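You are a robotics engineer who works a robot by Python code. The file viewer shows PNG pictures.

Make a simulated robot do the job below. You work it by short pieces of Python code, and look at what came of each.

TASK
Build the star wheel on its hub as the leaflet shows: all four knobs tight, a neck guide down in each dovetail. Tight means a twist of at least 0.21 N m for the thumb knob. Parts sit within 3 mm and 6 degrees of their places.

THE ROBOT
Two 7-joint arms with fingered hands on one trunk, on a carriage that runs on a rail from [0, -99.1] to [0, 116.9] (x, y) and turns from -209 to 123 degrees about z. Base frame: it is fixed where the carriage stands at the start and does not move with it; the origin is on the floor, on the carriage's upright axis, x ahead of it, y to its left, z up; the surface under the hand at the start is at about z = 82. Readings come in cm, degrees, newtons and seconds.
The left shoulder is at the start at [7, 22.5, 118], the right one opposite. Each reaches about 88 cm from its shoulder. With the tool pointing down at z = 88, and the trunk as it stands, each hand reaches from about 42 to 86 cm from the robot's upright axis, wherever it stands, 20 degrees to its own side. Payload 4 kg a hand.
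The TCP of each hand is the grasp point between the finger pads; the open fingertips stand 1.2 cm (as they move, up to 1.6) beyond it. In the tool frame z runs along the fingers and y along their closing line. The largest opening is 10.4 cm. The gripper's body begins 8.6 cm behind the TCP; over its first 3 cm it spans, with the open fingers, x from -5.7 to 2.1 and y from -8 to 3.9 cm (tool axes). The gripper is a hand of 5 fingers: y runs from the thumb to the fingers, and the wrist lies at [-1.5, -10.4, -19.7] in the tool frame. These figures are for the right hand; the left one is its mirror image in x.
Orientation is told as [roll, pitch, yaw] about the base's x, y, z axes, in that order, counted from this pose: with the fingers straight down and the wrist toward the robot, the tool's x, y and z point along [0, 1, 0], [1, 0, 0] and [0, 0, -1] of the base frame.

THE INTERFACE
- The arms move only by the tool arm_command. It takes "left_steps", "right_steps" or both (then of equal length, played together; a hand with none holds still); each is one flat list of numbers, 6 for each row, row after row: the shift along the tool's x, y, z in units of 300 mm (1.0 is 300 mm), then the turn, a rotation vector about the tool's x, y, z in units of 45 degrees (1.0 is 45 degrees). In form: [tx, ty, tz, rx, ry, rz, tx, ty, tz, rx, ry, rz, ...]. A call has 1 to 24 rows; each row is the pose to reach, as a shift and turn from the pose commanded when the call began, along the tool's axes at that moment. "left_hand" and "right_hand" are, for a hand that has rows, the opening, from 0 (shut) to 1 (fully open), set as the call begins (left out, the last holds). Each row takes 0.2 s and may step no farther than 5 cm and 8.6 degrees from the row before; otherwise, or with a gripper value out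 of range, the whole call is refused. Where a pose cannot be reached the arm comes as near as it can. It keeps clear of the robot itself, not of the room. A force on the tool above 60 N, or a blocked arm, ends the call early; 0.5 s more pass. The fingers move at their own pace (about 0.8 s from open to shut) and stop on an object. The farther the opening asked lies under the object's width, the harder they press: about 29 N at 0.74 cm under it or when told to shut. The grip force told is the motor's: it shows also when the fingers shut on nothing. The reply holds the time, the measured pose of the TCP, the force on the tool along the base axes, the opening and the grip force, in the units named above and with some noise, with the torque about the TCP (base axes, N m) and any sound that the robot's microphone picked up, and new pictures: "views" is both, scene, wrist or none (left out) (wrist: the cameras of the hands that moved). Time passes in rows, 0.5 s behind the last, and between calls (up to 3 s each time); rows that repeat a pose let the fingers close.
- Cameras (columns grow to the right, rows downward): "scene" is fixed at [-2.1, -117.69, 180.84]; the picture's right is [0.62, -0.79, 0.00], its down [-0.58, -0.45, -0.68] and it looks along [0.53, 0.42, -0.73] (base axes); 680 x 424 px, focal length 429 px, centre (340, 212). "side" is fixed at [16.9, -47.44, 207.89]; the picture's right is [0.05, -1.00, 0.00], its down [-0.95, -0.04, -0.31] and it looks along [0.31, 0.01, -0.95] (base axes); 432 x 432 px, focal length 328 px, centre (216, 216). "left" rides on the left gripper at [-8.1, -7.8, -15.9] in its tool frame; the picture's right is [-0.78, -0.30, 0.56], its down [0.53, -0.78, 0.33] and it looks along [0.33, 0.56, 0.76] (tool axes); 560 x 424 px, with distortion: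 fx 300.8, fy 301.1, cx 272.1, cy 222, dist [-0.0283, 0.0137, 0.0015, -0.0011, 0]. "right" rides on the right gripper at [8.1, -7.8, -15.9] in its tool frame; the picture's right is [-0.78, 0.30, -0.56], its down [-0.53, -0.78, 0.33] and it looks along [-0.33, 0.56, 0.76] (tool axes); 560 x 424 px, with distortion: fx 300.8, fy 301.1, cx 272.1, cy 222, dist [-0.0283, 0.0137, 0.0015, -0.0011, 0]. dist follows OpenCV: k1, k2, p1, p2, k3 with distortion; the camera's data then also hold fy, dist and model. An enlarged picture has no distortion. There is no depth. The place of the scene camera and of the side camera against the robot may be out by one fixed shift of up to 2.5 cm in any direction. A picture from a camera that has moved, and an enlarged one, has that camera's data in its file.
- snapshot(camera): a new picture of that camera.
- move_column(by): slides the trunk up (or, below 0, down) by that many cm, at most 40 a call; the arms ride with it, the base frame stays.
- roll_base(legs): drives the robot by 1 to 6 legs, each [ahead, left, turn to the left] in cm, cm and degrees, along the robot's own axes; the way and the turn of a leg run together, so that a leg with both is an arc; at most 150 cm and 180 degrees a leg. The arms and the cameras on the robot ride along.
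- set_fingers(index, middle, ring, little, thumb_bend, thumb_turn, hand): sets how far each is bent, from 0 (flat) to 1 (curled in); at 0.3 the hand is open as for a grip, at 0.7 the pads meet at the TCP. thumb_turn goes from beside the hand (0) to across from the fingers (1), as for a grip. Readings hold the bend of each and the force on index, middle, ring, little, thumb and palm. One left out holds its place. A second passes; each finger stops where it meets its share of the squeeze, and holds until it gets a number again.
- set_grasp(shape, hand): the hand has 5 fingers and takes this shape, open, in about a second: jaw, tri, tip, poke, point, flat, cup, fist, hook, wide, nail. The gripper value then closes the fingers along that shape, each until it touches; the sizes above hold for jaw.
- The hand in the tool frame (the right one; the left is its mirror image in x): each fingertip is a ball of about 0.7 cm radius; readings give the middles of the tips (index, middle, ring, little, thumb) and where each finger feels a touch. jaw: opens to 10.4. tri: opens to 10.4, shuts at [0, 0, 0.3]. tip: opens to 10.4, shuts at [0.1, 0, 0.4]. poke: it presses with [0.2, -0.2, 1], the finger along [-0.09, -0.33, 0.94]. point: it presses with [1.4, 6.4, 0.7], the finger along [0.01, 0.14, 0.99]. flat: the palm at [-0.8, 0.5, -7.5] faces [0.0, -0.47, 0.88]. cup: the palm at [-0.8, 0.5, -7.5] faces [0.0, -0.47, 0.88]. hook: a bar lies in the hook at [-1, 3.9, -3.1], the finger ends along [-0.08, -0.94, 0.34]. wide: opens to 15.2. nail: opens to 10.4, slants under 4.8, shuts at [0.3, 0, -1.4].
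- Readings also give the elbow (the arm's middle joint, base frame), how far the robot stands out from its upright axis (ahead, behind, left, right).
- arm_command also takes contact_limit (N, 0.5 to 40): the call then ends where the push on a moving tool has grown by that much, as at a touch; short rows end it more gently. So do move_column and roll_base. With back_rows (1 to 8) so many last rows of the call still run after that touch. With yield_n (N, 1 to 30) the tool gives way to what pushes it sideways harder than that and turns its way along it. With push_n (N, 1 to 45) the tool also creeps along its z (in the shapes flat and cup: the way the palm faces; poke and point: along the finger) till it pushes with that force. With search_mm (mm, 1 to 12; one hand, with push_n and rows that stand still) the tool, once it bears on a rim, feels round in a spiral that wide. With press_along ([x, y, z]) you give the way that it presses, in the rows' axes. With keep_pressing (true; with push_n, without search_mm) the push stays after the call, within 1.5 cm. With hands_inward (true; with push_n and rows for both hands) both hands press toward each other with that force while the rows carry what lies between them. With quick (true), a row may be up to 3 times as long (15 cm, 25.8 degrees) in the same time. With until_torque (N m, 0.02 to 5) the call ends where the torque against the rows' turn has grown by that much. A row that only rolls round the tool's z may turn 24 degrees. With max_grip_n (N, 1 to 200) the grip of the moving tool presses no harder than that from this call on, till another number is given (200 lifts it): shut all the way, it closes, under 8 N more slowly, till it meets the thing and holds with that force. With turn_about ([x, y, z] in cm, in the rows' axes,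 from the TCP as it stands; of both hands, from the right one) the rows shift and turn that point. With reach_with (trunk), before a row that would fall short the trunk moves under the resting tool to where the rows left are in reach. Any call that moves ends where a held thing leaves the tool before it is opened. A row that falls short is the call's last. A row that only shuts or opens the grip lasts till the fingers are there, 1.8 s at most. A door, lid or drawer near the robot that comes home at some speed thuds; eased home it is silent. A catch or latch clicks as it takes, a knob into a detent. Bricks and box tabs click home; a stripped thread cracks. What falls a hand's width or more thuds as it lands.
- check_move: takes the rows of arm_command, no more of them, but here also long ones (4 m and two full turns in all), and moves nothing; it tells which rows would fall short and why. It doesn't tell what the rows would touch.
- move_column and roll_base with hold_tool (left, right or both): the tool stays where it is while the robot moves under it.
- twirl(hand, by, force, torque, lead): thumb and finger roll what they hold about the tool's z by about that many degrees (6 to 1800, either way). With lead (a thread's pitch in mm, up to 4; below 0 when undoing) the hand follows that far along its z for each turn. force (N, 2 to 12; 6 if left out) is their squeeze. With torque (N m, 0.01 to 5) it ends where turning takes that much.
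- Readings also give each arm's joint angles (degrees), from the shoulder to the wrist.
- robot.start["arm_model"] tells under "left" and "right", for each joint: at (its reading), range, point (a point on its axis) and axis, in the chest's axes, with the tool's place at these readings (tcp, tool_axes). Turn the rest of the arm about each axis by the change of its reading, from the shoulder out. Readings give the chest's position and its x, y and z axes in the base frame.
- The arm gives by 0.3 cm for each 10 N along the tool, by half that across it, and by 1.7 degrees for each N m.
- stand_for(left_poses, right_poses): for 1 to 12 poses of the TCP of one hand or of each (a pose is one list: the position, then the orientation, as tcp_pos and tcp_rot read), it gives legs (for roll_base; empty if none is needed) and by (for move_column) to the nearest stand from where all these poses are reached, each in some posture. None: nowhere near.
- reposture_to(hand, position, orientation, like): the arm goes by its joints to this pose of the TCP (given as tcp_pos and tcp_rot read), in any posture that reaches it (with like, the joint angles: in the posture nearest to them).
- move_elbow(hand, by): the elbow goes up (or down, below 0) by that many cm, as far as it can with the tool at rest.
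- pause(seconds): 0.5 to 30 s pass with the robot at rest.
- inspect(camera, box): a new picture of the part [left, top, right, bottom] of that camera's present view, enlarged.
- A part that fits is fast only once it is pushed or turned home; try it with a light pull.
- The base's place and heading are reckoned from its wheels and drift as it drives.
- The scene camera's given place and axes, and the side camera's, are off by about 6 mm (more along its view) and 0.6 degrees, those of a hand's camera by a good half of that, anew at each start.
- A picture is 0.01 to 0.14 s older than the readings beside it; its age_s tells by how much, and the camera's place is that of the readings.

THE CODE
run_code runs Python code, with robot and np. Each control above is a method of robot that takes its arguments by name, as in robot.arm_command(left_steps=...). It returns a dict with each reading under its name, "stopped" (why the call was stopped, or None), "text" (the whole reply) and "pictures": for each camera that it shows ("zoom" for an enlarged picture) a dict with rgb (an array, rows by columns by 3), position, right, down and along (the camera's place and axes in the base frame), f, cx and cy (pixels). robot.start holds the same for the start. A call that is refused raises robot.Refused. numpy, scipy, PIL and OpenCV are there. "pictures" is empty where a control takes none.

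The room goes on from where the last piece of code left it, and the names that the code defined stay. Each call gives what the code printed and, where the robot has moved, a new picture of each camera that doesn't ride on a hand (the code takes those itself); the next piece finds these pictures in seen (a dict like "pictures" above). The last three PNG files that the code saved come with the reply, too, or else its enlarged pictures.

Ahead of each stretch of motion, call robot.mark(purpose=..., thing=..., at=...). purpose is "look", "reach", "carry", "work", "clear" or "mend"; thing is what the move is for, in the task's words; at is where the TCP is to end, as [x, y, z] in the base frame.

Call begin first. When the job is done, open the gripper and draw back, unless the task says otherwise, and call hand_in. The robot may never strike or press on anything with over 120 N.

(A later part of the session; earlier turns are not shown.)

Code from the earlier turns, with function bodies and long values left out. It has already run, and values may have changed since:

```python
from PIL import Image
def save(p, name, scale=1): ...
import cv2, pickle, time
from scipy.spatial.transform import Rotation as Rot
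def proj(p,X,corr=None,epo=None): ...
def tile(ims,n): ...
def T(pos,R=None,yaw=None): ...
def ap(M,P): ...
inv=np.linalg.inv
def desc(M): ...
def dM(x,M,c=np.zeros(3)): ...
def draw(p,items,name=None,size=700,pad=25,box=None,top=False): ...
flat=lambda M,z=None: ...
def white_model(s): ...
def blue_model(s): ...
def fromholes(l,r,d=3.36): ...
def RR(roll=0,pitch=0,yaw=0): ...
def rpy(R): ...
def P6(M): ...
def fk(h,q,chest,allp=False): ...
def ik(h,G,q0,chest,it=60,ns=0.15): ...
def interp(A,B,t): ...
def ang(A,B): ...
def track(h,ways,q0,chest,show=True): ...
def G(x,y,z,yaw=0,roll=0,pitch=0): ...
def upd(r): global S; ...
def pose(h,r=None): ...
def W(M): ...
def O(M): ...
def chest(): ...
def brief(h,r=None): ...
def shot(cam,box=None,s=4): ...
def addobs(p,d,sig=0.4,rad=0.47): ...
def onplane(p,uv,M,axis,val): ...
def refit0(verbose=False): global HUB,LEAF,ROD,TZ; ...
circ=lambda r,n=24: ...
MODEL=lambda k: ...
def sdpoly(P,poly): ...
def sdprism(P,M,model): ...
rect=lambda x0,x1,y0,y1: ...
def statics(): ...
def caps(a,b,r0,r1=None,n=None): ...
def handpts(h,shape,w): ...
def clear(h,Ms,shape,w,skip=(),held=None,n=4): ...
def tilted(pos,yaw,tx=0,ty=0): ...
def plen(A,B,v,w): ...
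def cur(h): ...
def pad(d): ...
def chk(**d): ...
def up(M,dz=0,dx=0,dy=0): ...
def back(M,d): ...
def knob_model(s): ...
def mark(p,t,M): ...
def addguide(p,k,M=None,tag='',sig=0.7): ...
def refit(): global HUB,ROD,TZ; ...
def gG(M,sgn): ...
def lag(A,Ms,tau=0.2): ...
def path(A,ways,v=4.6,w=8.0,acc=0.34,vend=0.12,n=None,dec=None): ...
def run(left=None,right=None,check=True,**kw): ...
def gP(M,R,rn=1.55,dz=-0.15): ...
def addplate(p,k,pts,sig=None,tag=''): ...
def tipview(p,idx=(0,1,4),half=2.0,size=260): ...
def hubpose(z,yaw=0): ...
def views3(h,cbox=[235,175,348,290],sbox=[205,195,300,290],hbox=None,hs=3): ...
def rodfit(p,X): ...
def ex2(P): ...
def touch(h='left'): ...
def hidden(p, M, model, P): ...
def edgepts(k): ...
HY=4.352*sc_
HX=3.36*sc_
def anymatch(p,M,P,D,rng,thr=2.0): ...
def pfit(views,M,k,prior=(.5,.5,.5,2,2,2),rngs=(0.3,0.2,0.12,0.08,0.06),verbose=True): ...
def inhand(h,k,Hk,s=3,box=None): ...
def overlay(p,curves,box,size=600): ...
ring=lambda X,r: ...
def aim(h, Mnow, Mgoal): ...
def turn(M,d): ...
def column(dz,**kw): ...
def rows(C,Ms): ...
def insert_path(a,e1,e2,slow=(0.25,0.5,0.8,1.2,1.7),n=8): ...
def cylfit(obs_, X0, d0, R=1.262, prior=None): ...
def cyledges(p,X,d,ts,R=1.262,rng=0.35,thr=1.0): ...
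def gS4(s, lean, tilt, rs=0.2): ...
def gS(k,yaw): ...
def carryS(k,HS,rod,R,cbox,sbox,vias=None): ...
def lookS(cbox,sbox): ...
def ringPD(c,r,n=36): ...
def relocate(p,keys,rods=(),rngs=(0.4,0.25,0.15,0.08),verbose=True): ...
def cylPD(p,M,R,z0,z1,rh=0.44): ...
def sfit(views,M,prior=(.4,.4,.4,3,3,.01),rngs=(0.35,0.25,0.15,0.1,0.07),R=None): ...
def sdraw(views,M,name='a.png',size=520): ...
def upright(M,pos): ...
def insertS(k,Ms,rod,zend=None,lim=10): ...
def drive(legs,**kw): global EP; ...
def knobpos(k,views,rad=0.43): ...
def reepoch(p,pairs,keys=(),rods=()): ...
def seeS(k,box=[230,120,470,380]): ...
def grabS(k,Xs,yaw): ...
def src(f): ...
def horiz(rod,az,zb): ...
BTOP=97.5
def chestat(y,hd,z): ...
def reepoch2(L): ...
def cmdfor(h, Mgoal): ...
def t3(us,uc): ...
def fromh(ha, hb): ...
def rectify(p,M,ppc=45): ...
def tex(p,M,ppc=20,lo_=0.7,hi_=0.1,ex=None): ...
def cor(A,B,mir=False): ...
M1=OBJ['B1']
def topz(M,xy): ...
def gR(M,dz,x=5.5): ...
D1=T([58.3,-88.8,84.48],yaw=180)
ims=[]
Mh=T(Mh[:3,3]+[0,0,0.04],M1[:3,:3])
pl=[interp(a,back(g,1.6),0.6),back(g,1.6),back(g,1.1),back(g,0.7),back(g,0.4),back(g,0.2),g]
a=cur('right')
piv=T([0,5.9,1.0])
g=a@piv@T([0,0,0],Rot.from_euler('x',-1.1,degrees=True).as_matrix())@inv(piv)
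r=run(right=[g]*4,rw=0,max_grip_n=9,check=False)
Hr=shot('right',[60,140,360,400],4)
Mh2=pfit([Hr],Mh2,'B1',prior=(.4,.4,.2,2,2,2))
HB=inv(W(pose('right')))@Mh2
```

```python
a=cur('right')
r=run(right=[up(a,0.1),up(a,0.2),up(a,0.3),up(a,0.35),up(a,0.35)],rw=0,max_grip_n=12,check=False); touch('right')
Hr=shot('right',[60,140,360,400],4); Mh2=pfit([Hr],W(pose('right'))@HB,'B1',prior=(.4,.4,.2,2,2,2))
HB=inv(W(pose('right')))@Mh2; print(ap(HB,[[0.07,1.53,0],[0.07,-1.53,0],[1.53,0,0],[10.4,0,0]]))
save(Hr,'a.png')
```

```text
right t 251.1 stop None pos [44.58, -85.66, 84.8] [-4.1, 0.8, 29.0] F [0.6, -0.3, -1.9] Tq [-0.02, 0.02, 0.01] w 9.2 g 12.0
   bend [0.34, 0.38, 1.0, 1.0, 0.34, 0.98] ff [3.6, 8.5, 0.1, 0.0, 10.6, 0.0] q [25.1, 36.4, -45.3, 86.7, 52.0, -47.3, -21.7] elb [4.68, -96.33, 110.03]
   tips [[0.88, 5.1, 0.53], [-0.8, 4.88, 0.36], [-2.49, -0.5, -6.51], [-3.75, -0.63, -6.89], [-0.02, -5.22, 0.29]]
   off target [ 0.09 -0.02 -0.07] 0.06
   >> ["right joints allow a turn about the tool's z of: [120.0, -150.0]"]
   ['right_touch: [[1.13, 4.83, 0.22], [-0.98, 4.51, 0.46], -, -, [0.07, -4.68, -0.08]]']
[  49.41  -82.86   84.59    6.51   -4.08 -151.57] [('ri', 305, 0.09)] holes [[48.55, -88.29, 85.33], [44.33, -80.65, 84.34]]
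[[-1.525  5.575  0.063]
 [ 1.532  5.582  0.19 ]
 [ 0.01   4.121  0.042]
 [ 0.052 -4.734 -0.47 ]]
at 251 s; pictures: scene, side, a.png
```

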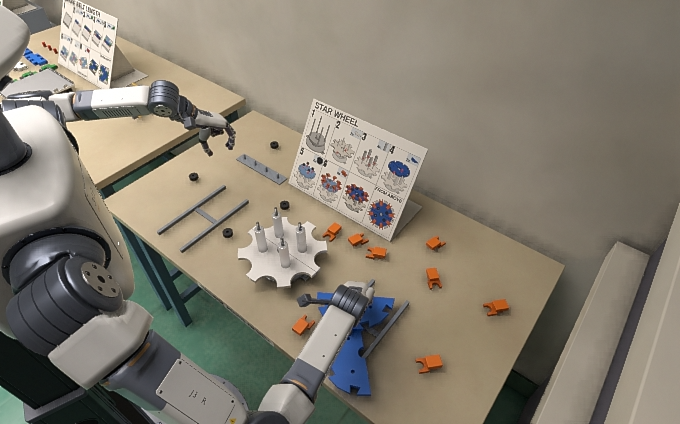

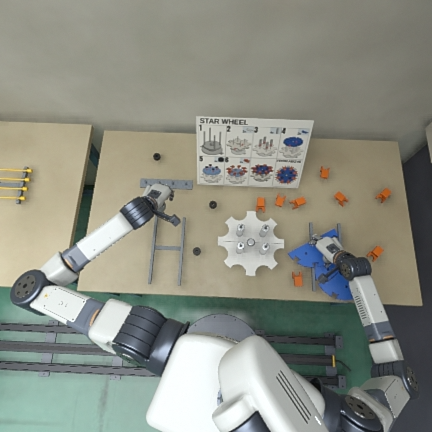

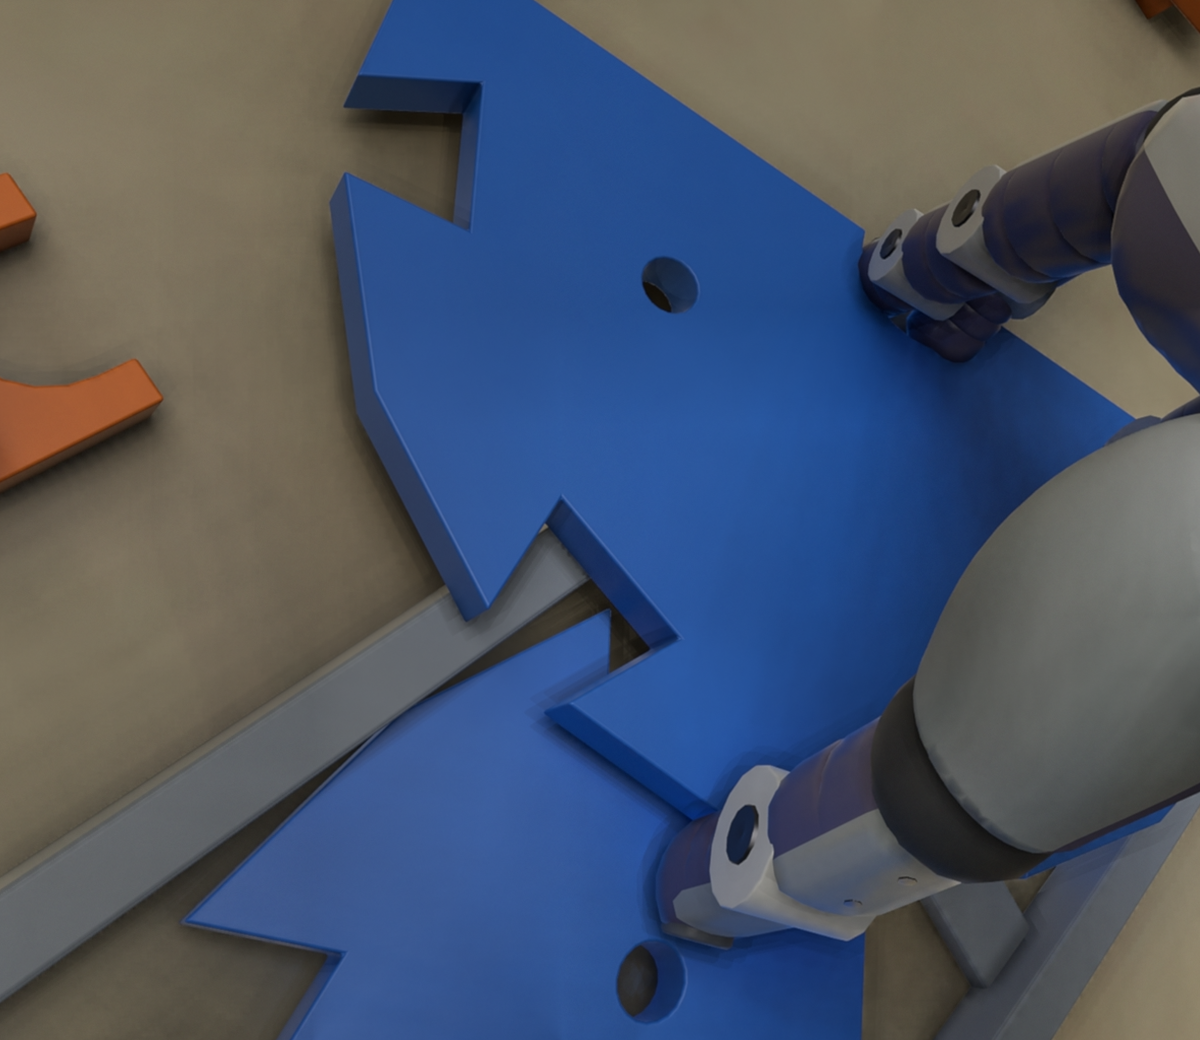

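```python
a=cur('right'); off=a[:3,3]-W(pose('right'))[:3,3]
def hand_for(M): return T(off)@M@inv(HB)
w1=hand_for(T([50.5,-83.6,85.65],yaw=-154)); w2=hand_for(up(D1,1.0))
pl=path(a,[(w1,0.5),w2],v=1.8,w=4.5,acc=0.25,dec=0.25)
print(len(pl),clear('right',lag(a,pl)[4:],'tri',9.0,held=('B1',HB),n=5))
mark('mend','blue half',hand_for(D1))
r=run(right=pl); touch('right')
Hr=shot('right',[0,140,360,424],3); Mh2=pfit([Hr],W(pose('right'))@HB,'B1',prior=(.4,.4,.2,4,2,2),rngs=(0.6,0.4,0.25,0.15,0.1,0.06))
HB=inv(W(pose('right')))@Mh2; print(ap(HB,[[0.07,1.53,0],[0.07,-1.53,0],[1.53,0,0],[10.4,0,0]]))
save(Hr,'a.png')
```

```text
11 [(0.17, 'B2', 0, [-0.0, -5.2, 0.2]), (0.52, 'rails', 0, [1.1, 4.6, 1.1]), (1.16, 'table', 0, [10.3, 5.2, 1.5]), (2.67, 'G7', 0, [7.6, -1.4, 1.0]), (3.72, 'W2', 3, [10.4, 5.6, 0.9])]
right t 253.7 stop None pos [52.73, -89.06, 85.39] [2.3, -3.3, 0.1] F [0.4, 0.5, -1.8] Tq [0.05, 0.01, 0.01] w 9.24 g 12.4
   bend [0.34, 0.38, 1.0, 1.0, 0.35, 0.98] ff [4.2, 8.8, 0.0, 0.0, 10.3, 0.0] q [28.7, 25.5, -37.1, 73.5, 35.9, -45.2, 4.2] elb [9.47, -91.88, 108.4]
   tips [[0.88, 5.1, 0.53], [-0.8, 4.88, 0.36], [-2.56, -0.47, -6.59], [-3.75, -0.63, -6.89], [-0.02, -5.22, 0.29]]
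   off target [ 0.02 -0.19  0.06] 0.13
   >> ["right joints allow a turn about the tool's z of: [130.0, -70.0]"]
   ['right_touch: [[1.21, 4.8, 0.32], [-0.97, 4.44, 0.43], -, -, [0.02, -4.72, -0.11]]']
[  58.61  -89.09   85.39   -0.53    1.54 -179.16] [('ri', 327, 0.05)] holes [[55.29, -93.54, 85.26], [55.16, -84.75, 85.34]]
[[-1.649  5.94   0.295]
 [ 1.41   5.899  0.387]
 [-0.138  4.46   0.295]
 [-0.251 -4.405  0.017]]
at 254 s; pictures: scene, side, a.png
```

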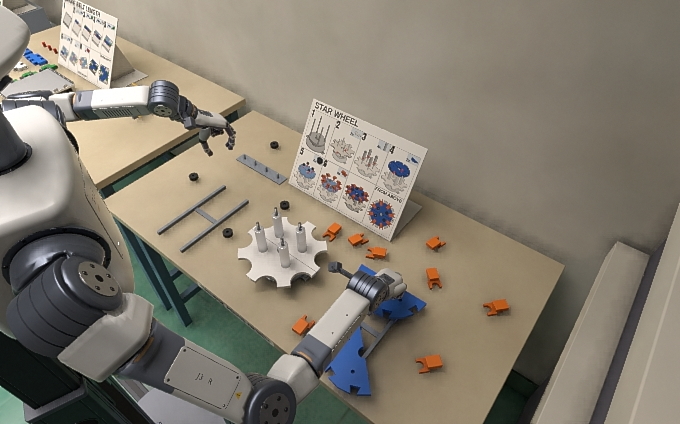

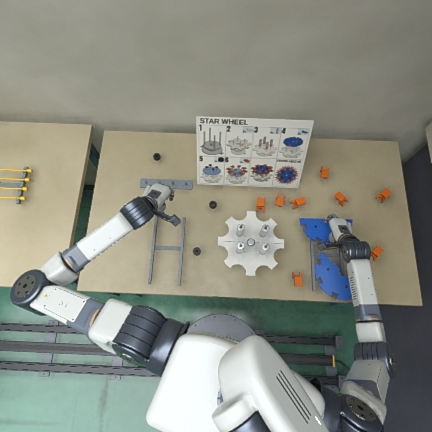

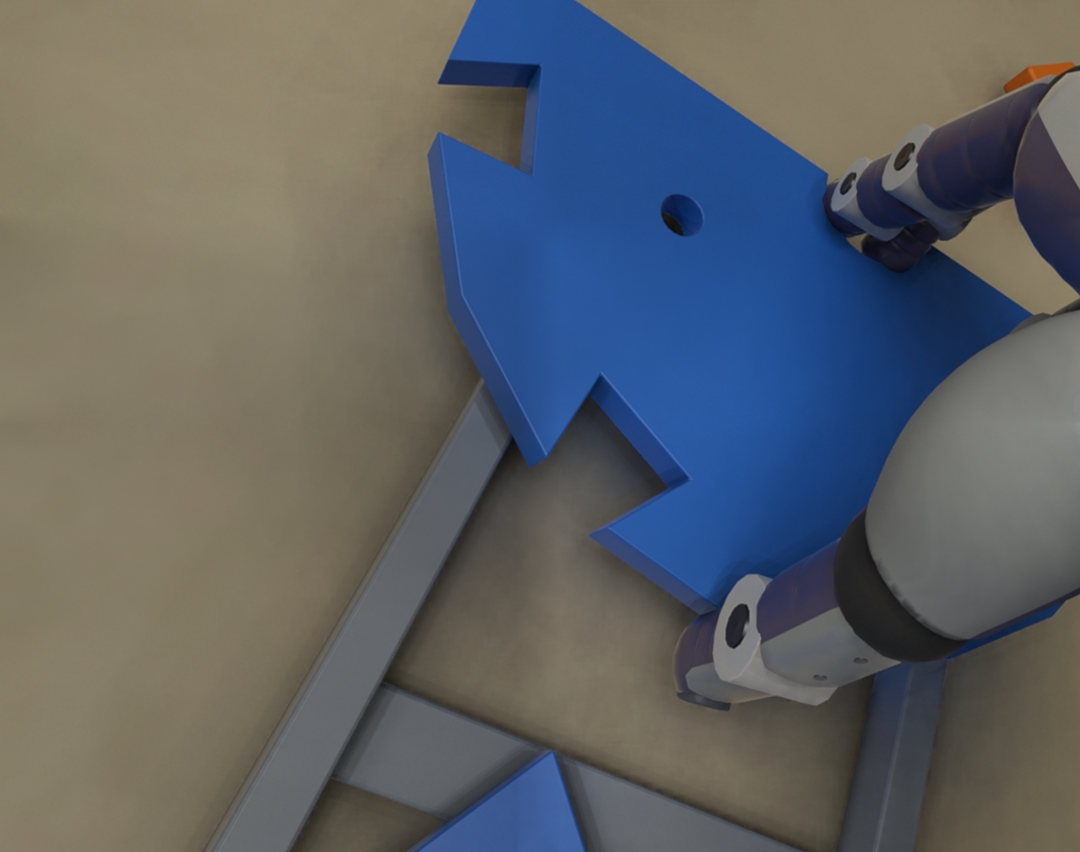

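```python
a=cur('right'); g0=up(a,-0.95)
r=run(right=[up(a,-0.35),up(a,-0.7),g0],check=False,quiet=True); print(r['right_contact_force'],r['right_finger forces'])
piv=T([0,-5.0,0.2]); g1=up(g0@piv@T([0,0,0],Rot.from_euler('x',2.0,degrees=True).as_matrix())@inv(piv),-0.05)
print(ap(inv(g0)@g1,[0,5,0.4]))
r=run(right=[g0,interp(g0,g1,0.5),g1],rw=0,max_grip_n=2,check=False); touch('right')
Hr=shot('right',[0,140,360,424],3); Mh2=pfit([Hr],flat(Mh2,84.48),'B1',prior=(.4,.4,.05,.5,.5,2),rngs=(0.6,0.4,0.25,0.15,0.1,0.06))
HB=inv(W(pose('right')))@Mh2; print(ap(HB,[[0.07,1.53,0],[0.07,-1.53,0],[1.53,0,0],[10.4,0,0]]))
save(Hr,'a.png')
```

```text
>> ["right joints allow a turn about the tool's z of: [130.0, -70.0]"]
[-0.4, -0.2, -0.5] [4.8, 9.4, 0.1, 0.1, 10.2, 0.0]
[-0.002  4.984  0.799]
right t 255.7 stop None pos [52.78, -88.87, 84.42] [2.5, -1.6, 0.3] F [0.8, 0.5, 2.4] Tq [0.01, -0.03, 0.02] w 9.41 g 2.6
   bend [0.32, 0.38, 0.99, 1.0, 0.32, 0.98] ff [1.0, 3.1, 0.0, 0.1, 2.0, 0.0] q [29.5, 24.5, -37.7, 70.9, 36.5, -45.6, 3.3] elb [10.18, -91.48, 108.64]
   tips [[0.82, 5.42, 0.39], [-0.8, 4.88, 0.36], [-2.51, -0.61, -6.19], [-3.65, -0.76, -6.76], [0.01, -5.49, 0.23]]
   off target [0.05 0.06 0.24] 0.33
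   >> ["right joints allow a turn about the tool's z of: [120.0, -70.0]"]
   ['right_touch: [[1.45, 5.15, 0.21], [-1.14, 4.44, 0.37], -, -, [-0.06, -4.75, -0.15]]']
[  58.44  -88.92   84.45    0.03    0.12 -179.09] [('ri', 327, 0.05)] holes [[55.12, -93.37, 84.45], [54.98, -84.58, 84.45]]
[[-1.674  5.721  0.051]
 [ 1.383  5.685  0.186]
 [-0.161  4.243  0.08 ]
 [-0.256 -4.623 -0.154]]
at 256 s; pictures: scene, side, a.png
```

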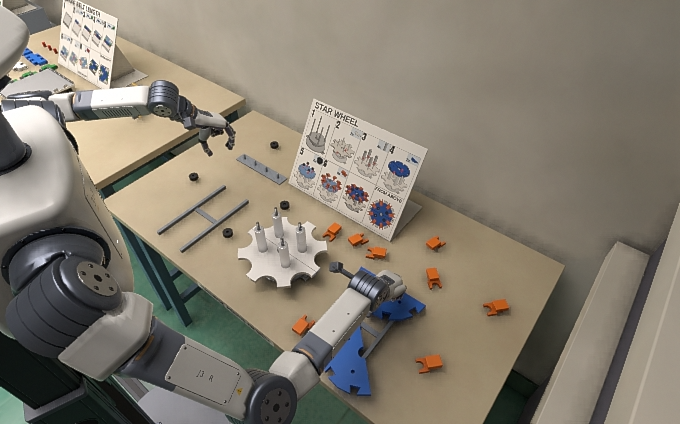

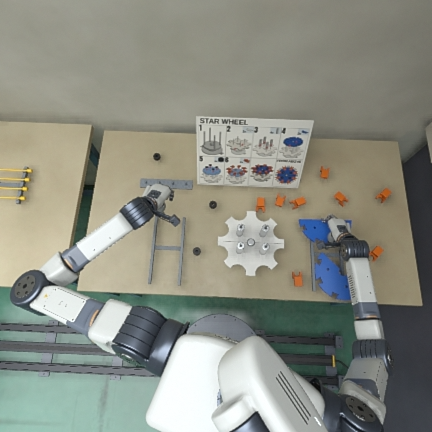

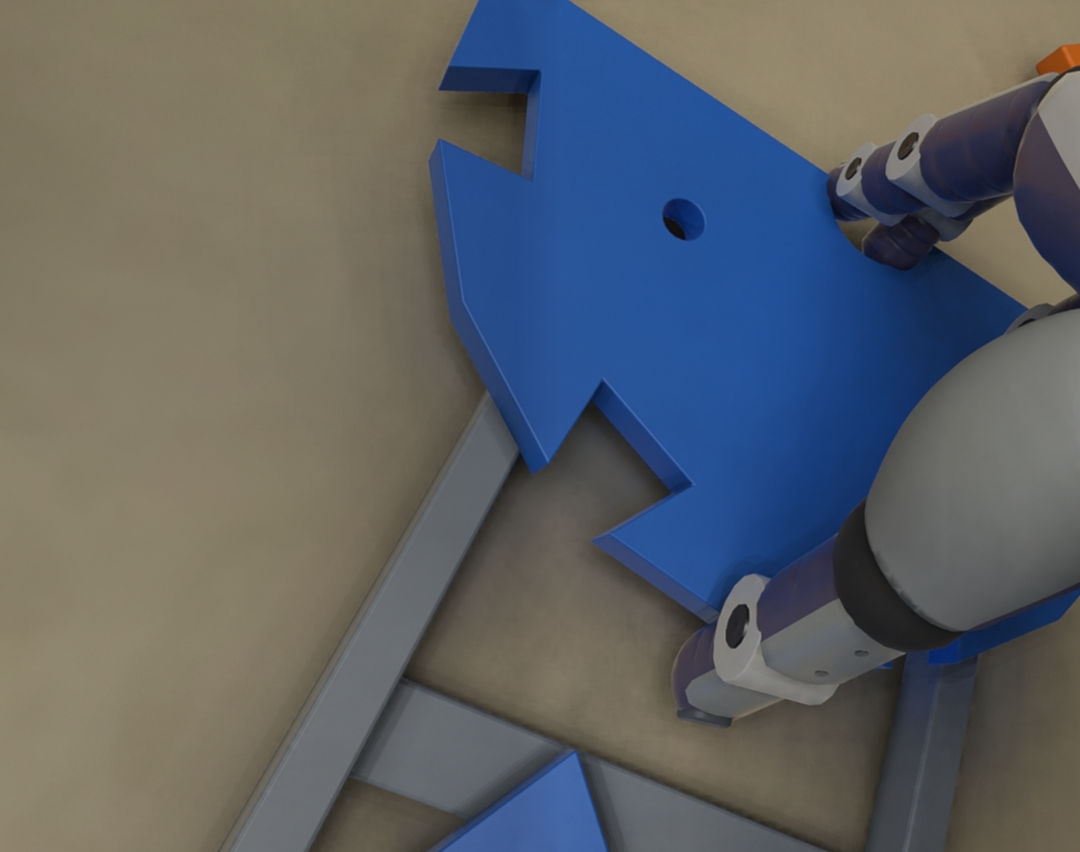

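```python
a=cur('right'); g1=T(a[:3,3]+[0,0,-0.36],RR(0.8,-0.3,0.3))
r=run(right=[interp(a,g1,0.5),g1,g1],check=False,quiet=True); print(r['right_tcp_pos'],r['right_contact_force'],r['right_finger forces'])
r=run(right=[g1]*3,rw=0,max_grip_n=14,check=False); touch('right')
Hr=shot('right',[0,140,360,424],3); Mh2=pfit([Hr],Mh2,'B1',prior=(.4,.4,.1,1,1,2),rngs=(0.6,0.4,0.25,0.15,0.1,0.06))
HB=inv(W(pose('right')))@Mh2; print(ap(HB,[[0.07,1.53,0],[0.07,-1.53,0],[1.53,0,0],[10.4,0,0]]))
save(Hr,'a.png')
```

```text
>> ["right joints allow a turn about the tool's z of: [120.0, -70.0]"]
[52.77, -88.9, 84.21] [0.0, 1.0, 4.3] [1.6, 3.0, 0.0, 0.1, 2.5, 0.0]
right t 257.4 stop None pos [52.77, -88.94, 84.23] [0.9, -0.6, 0.2] F [0.4, 0.7, 3.8] Tq [0.04, -0.05, -0.05] w 9.28 g 14.3
   bend [0.34, 0.38, 1.0, 1.0, 0.33, 0.98] ff [6.7, 8.6, 0.0, 0.1, 13.3, 0.1] q [30.0, 23.9, -38.3, 70.5, 34.3, -46.7, 4.2] elb [10.61, -91.58, 108.46]
   tips [[0.7, 5.13, 0.49], [-0.86, 4.8, 0.29], [-2.47, -0.62, -6.41], [-3.68, -0.59, -6.92], [0.06, -5.43, 0.27]]
   off target [ 0.04 -0.01  0.41] 0.36
   >> ["right joints allow a turn about the tool's z of: [120.0, -70.0]"]
   ['right_touch: [[1.12, 4.63, -0.25], [-1.01, 4.42, 0.45], -, -, [0.03, -4.66, -0.31]]']
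[  58.4   -88.8    84.48    0.01    0.14 -178.9 ] [('ri', 336, 0.07)] holes [[55.09, -93.26, 84.47], [54.92, -84.48, 84.47]]
[[-1.47   5.7   -0.215]
 [ 1.589  5.649 -0.167]
 [ 0.035  4.215 -0.203]
 [-0.113 -4.654 -0.277]]
at 257 s; pictures: scene, side, a.png
```

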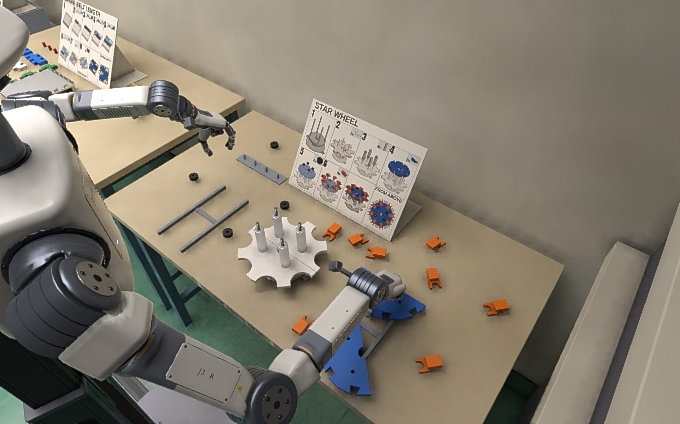

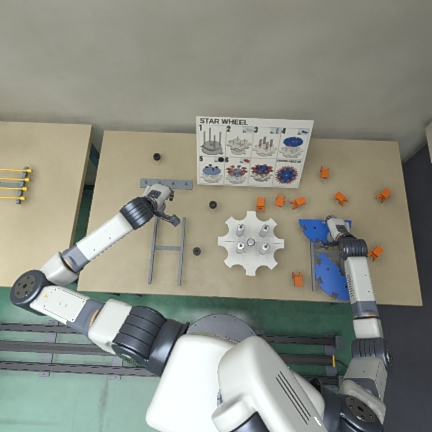

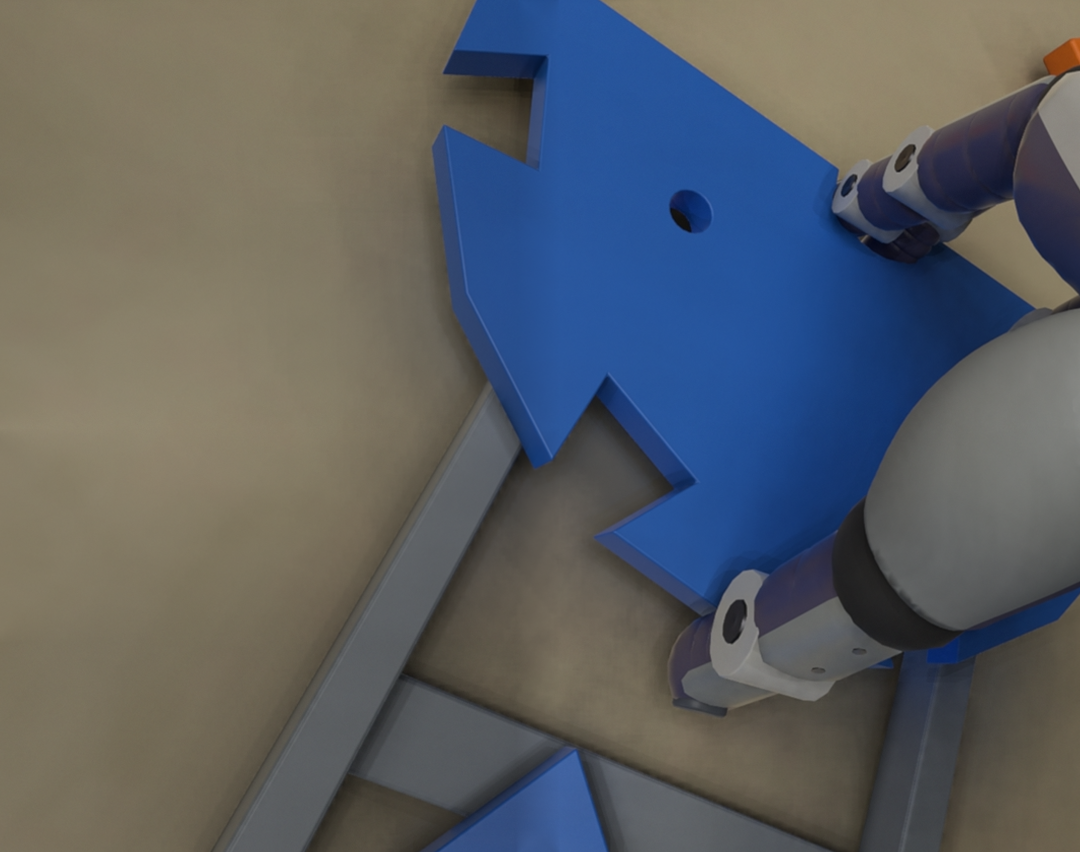

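```python
def feat(p,k='B1',M=None):
    return proj(p,ap(M,[[HX,-HY,0],[0.07,-10.4,0],[10.4,0,0],[1.53,0,0]])).round(1)
def relfit(h,k,Hk,box=None,s=3,prior=(.15,.15,.15,3,2,2)):
    p=shot(h,box or [0,100,360,424],s); Hm=W(pose(h)); 
    M=pfit([p],Hm@Hk,k,prior=prior,rngs=(0.6,0.4,0.25,0.15,0.1,0.06),verbose=False); H2=inv(Hm)@M
    print('  in hand',ap(H2,[[1.53,0,0],[10.4,0,0],[HX,HY,0],[HX,-HY,0]]).round(2).tolist(),'px',(feat(p,k,M)/s).round(1).tolist()); return H2,p
HB,Hr=relfit('right','B1',HB)
a=cur('right')
mark('carry','blue half',hubpose(BTOP,180)@inv(HB))
r=run(right=[up(a,z_) for z_ in (0.4,1.0,1.8,2.6,3.2,3.5)]); touch('right')
HB,Hr=relfit('right','B1',HB); save(Hr,'a.png')
```

```text
in hand [[0.03, 4.22, -0.2], [-0.11, -4.65, -0.28], [-4.39, 2.43, -0.29], [4.39, 2.28, -0.15]] px [[230.3, 110.4], [169.2, 18.3], [251.2, 251.0], [291.2, 123.6]]
right t 258.9 stop None pos [52.83, -88.97, 87.48] [0.7, -0.3, 0.3] F [-0.2, -0.7, -1.2] Tq [0.02, 0.04, -0.03] w 9.13 g 14.2
   bend [0.35, 0.39, 1.0, 1.0, 0.35, 0.98] ff [6.4, 8.6, 0.0, 0.1, 13.2, 0.1] q [30.7, 25.6, -37.5, 75.8, 34.3, -51.7, 6.0] elb [10.27, -92.72, 109.1]
   tips [[0.66, 5.0, 0.48], [-0.86, 4.8, 0.29], [-2.57, -0.46, -6.6], [-3.7, -0.63, -7.01], [0.06, -5.43, 0.31]]
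   off target [ 0.06 -0.03 -0.25] 0.37
   >> ["right joints allow a turn about the tool's z of: [130.0, -80.0]"]
   ['right_touch: [[1.09, 4.56, -0.02], [-0.99, 4.25, 0.42], -, -, [-0.16, -4.81, -0.28]]']
  in hand [[0.04, 4.17, 0.05], [-0.25, -4.69, -0.17], [-4.4, 2.46, -0.35], [4.35, 2.16, 0.35]] px [[227.2, 114.2], [163.1, 28.2], [253.3, 252.9], [290.0, 124.4]]
at 259 s; pictures: scene, side, a.png
```

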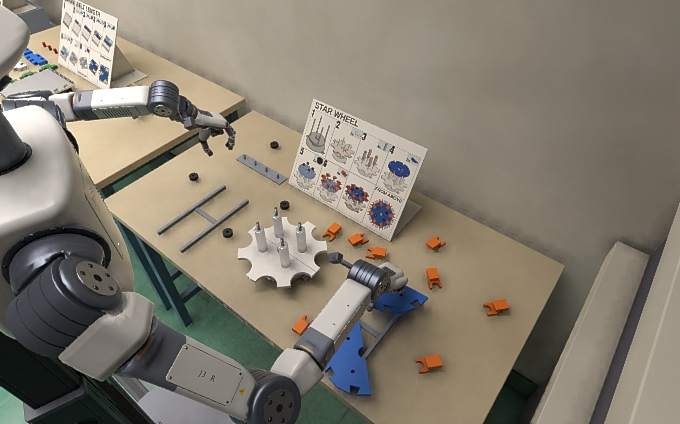

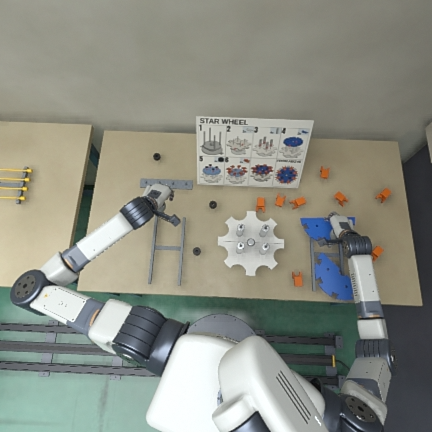

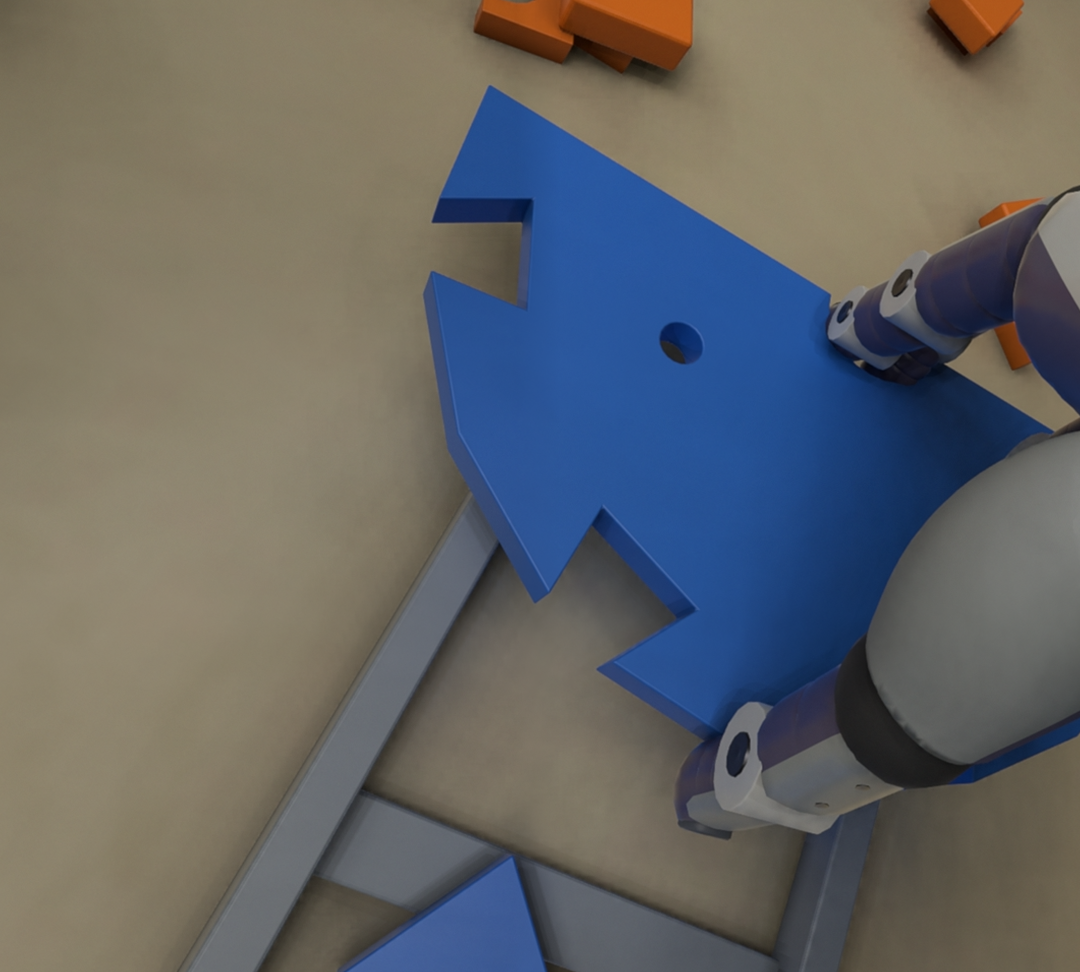

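```python
a=cur('right'); off=a[:3,3]-W(pose('right'))[:3,3]
w1=hand_for(T([56.5,-87.5,88.5],yaw=180))
pl=path(a,[w1],v=0.8,w=2,n=7)
r=run(right=pl); touch('right')
HB,Hr=relfit('right','B1',HB); save(Hr,'a.png')
```

```text
right t 260.8 stop None pos [50.83, -87.42, 88.25] [4.6, -0.9, -1.8] F [0.0, -0.7, -1.3] Tq [-0.02, 0.03, 0.03] w 9.19 g 14.0
   bend [0.34, 0.38, 1.0, 1.0, 0.35, 0.98] ff [5.8, 9.8, 0.0, 0.0, 12.6, 0.1] q [26.7, 27.6, -35.4, 82.9, 34.8, -53.5, 10.5] elb [8.23, -92.63, 108.47]
   tips [[0.73, 5.13, 0.47], [-0.76, 4.85, 0.44], [-2.57, -0.46, -6.6], [-3.7, -0.63, -7.01], [0.06, -5.24, 0.31]]
   off target [-0.05  0.03 -0.37] 0.41
   >> ["right joints allow a turn about the tool's z of: [150.0, -90.0]"]
   ['right_touch: [[1.1, 4.71, 0.01], [-1.0, 4.59, 0.43], -, -, [-0.04, -4.73, -0.32]]']
  in hand [[-0.11, 4.1, -0.13], [-0.33, -4.77, -0.34], [-4.54, 2.35, -0.41], [4.23, 2.12, 0.06]] px [[228.8, 111.7], [166.1, 23.5], [252.7, 250.4], [290.5, 123.3]]
at 261 s; pictures: scene, side, a.png
```

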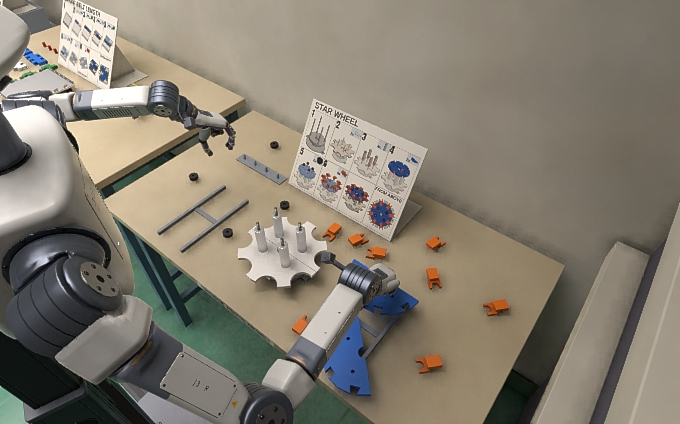

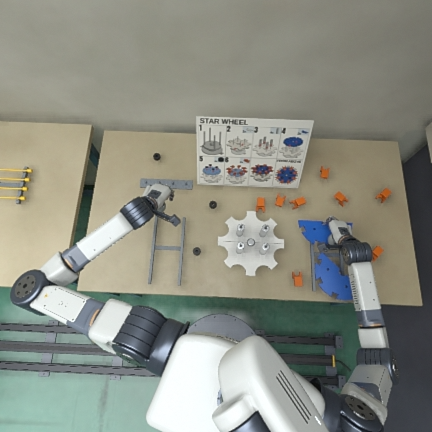

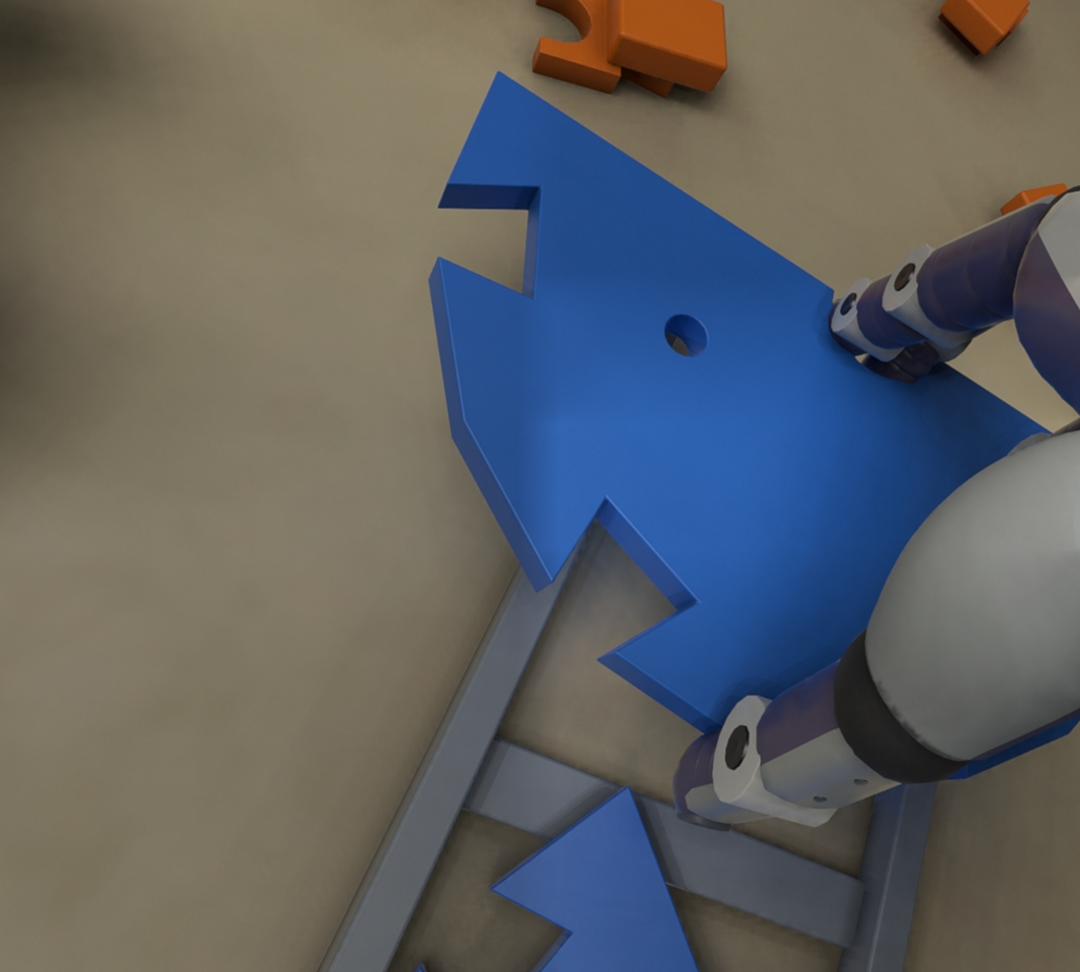

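```python
a=cur('right'); hv=hubpose(HUB[2]+0.97+1.3,180)@inv(HB)
pl=path(a,[(up(a,hv[2,3]-a[2,3]+1.8,-1,4),7),(up(hv,1.5,1,-3),0.5),hv],v=3.2,acc=0.16,dec=0.14)
cl=clear('right',lag(a,pl),'tri',9.1,held=('B1',HB),skip=('table','rails','B2')); print(len(pl),cl)
assert cl[0][0]>0.9
r=run(right=pl); touch('right')
HB,Hr=relfit('right','B1',HB,box=[0,100,400,424]); Cc=shot('scene',[225,180,345,300],6); Ss=shot('side',[205,195,305,295],6)
save(Hr,'a.png'); save(Cc,'b.png',1.3); save(Ss,'c.png',1.5)
```

```text
18 [(2.22, 'rodNL', 32, [7.4, 1.3, 1.2]), (2.81, 'rodFR', 26, [2.6, 5.5, 1.0]), (2.87, 'rodNR', 23, [6.7, -2.2, 1.1]), (2.9, 'rodFL', 27, [9.9, 5.3, 1.4])]
right t 264.8 stop None pos [41.35, -58.67, 101.12] [3.2, -1.4, -1.4] F [-0.2, -0.1, -0.8] Tq [-0.01, 0.02, 0.02] w 9.42 g 13.7
   bend [0.34, 0.38, 1.0, 1.0, 0.33, 0.98] ff [5.6, 10.1, 0.0, 0.0, 11.8, 0.0] q [25.7, 8.9, -57.8, 118.7, 3.2, -93.6, 45.1] elb [12.09, -82.32, 105.04]
   tips [[0.73, 5.13, 0.47], [-0.78, 4.87, 0.54], [-2.57, -0.46, -6.6], [-3.7, -0.63, -7.01], [-0.01, -5.3, 0.47]]
   off target [-0.11  0.14 -0.11] 0.21
   >> ["right joints allow a turn about the tool's z of: [40.0, -240.0]"]
   ['right_touch: [[1.25, 4.74, 0.02], [-1.07, 4.45, 0.53], -, -, [0.07, -4.62, -0.07]]']
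  in hand [[-0.08, 4.4, 0.03], [-0.27, -4.47, -0.08], [-4.5, 2.64, -0.25], [4.26, 2.44, 0.26]] px [[228.0, 111.9], [165.8, 24.0], [251.1, 250.0], [290.0, 123.3]]
at 265 s; pictures: scene, side, a.png, b.png, c.png
```

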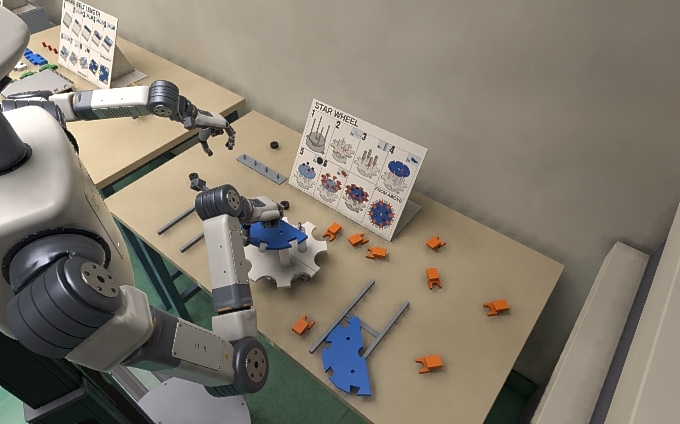

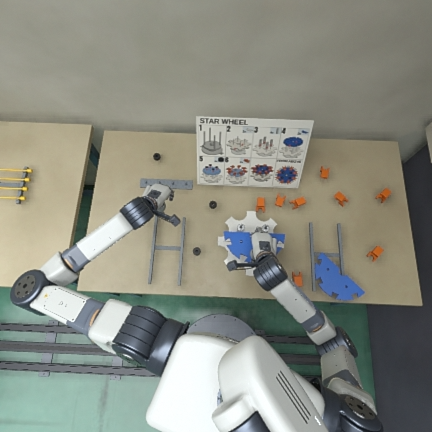

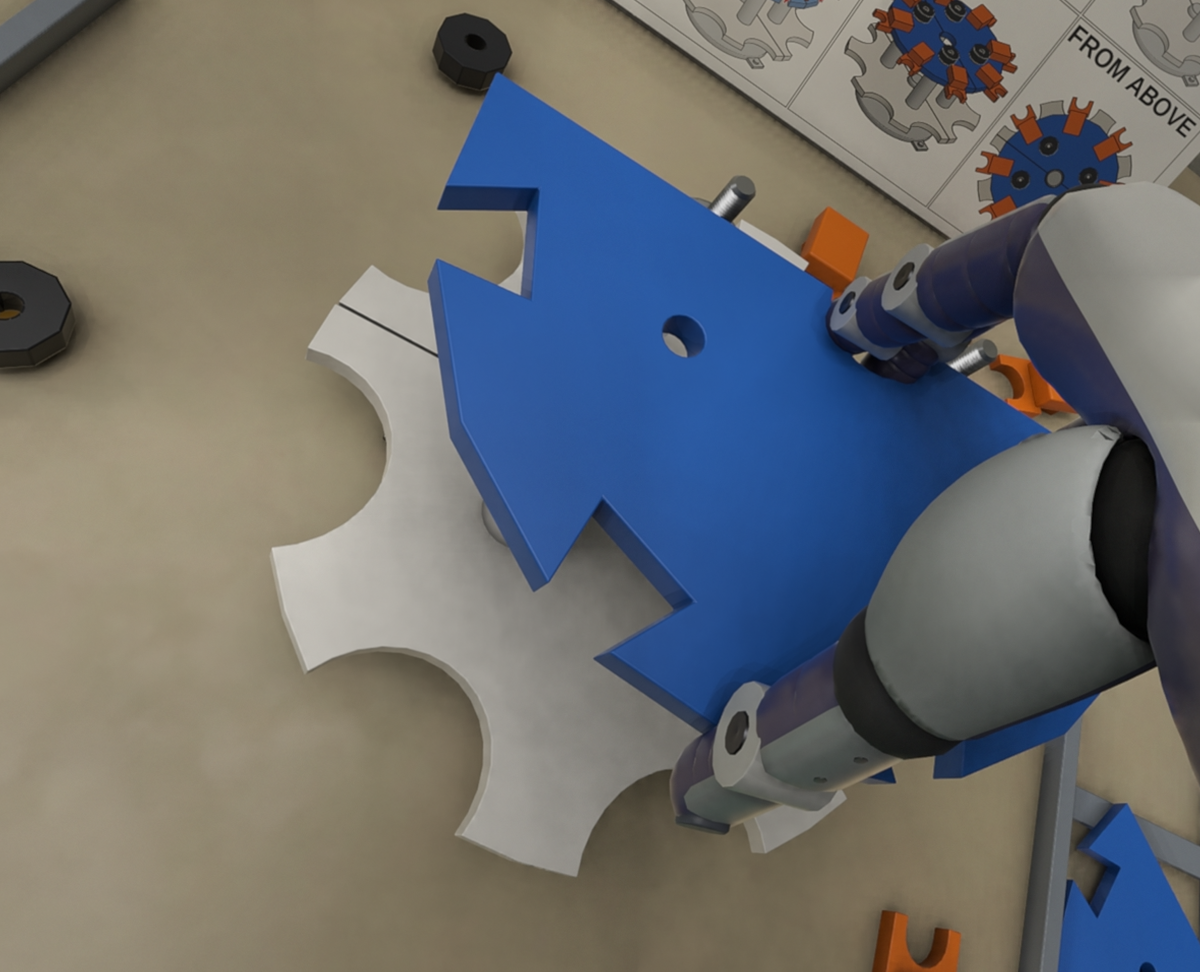

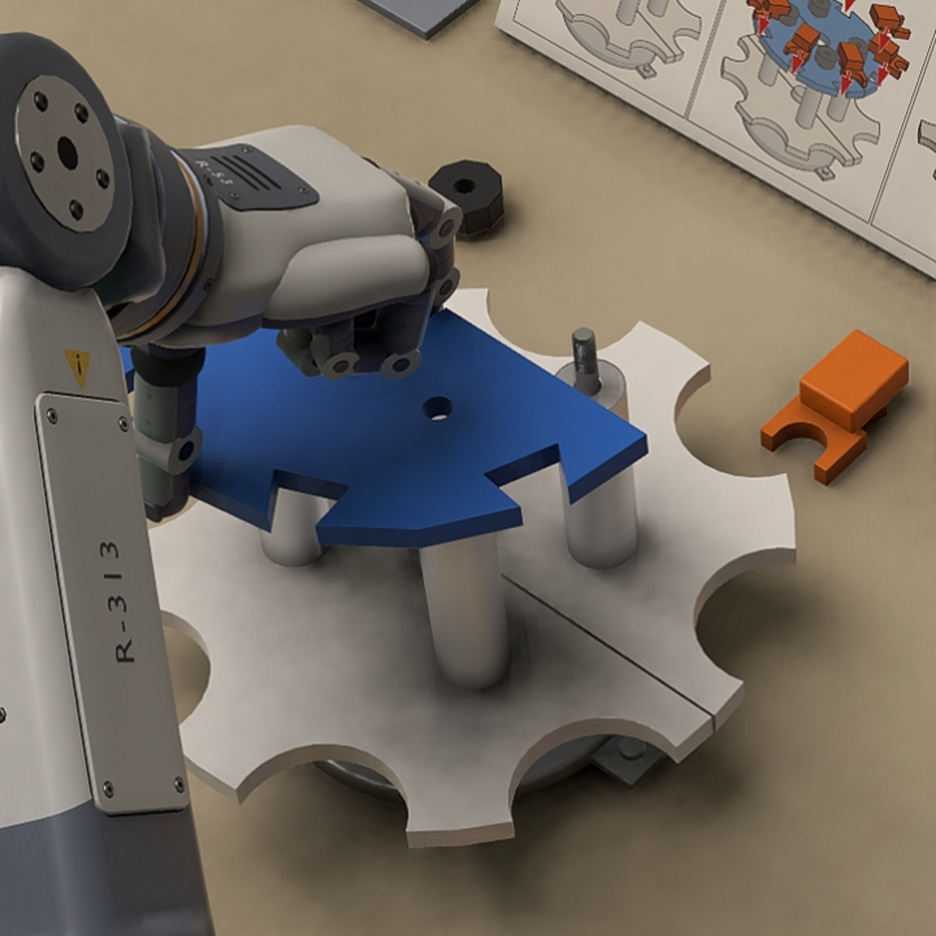

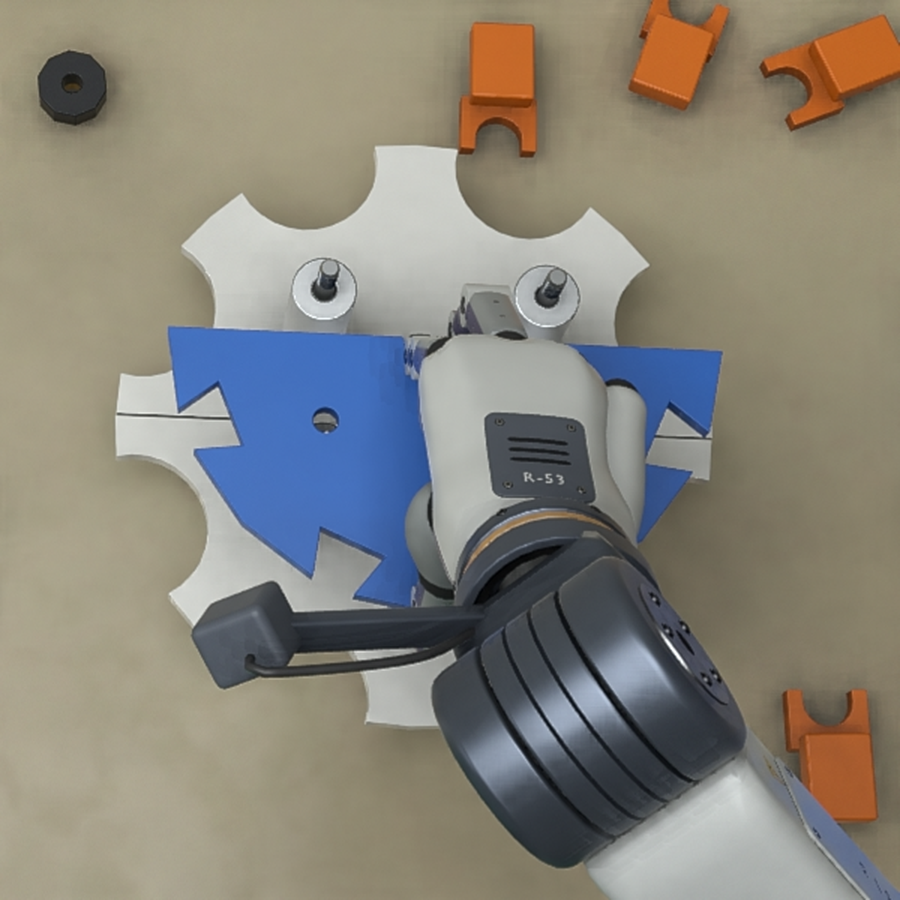

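```python
M0_=W(pose('right'))@HB
Ma_=pfit([Cc,Ss],M0_,'B1')
relocate(Hr,['W1','W2'],['FL','FR'])
Mc_=pfit([Hr],Ma_,'B1'); Mb_=pfit([Cc,Ss,Hr],Ma_,'B1')
print(desc(hubpose(101.4,180)),ROD['NR'],ROD['NL'])
Image.fromarray(tile([draw(p_,[(Mb_,MODEL('B1'))],None,600,top=True) for p_ in (Cc,Ss,Hr)],3)).save('a.png')
```

```text
[ 47.2  -58.83 101.34   0.07   1.06 179.76] [('sc', 383, 0.17), ('si', 467, 0.12)] holes [[43.79, -63.21, 101.28], [43.83, -54.42, 101.27]]
  reloc [-0.02 -0.01 -0.09] [-0.    0.03  0.05] 504 0.1
[ 47.18 -58.78 101.27   0.22   0.82 179.73] [('ri', 361, 0.06)] holes [[43.77, -63.16, 101.24], [43.81, -54.38, 101.21]]
[ 47.21 -58.81 101.27   0.45   1.03 179.71] [('sc', 381, 0.19), ('si', 479, 0.25), ('ri', 362, 0.22)] holes [[43.79, -63.18, 101.24], [43.84, -54.4, 101.17]]
[ 47.   -58.96 101.4    0.     0.   179.91] [ 43.612 -63.349  99.22 ] [ 43.61  -54.565  99.17 ]
at 265 s; pictures: a.png
```

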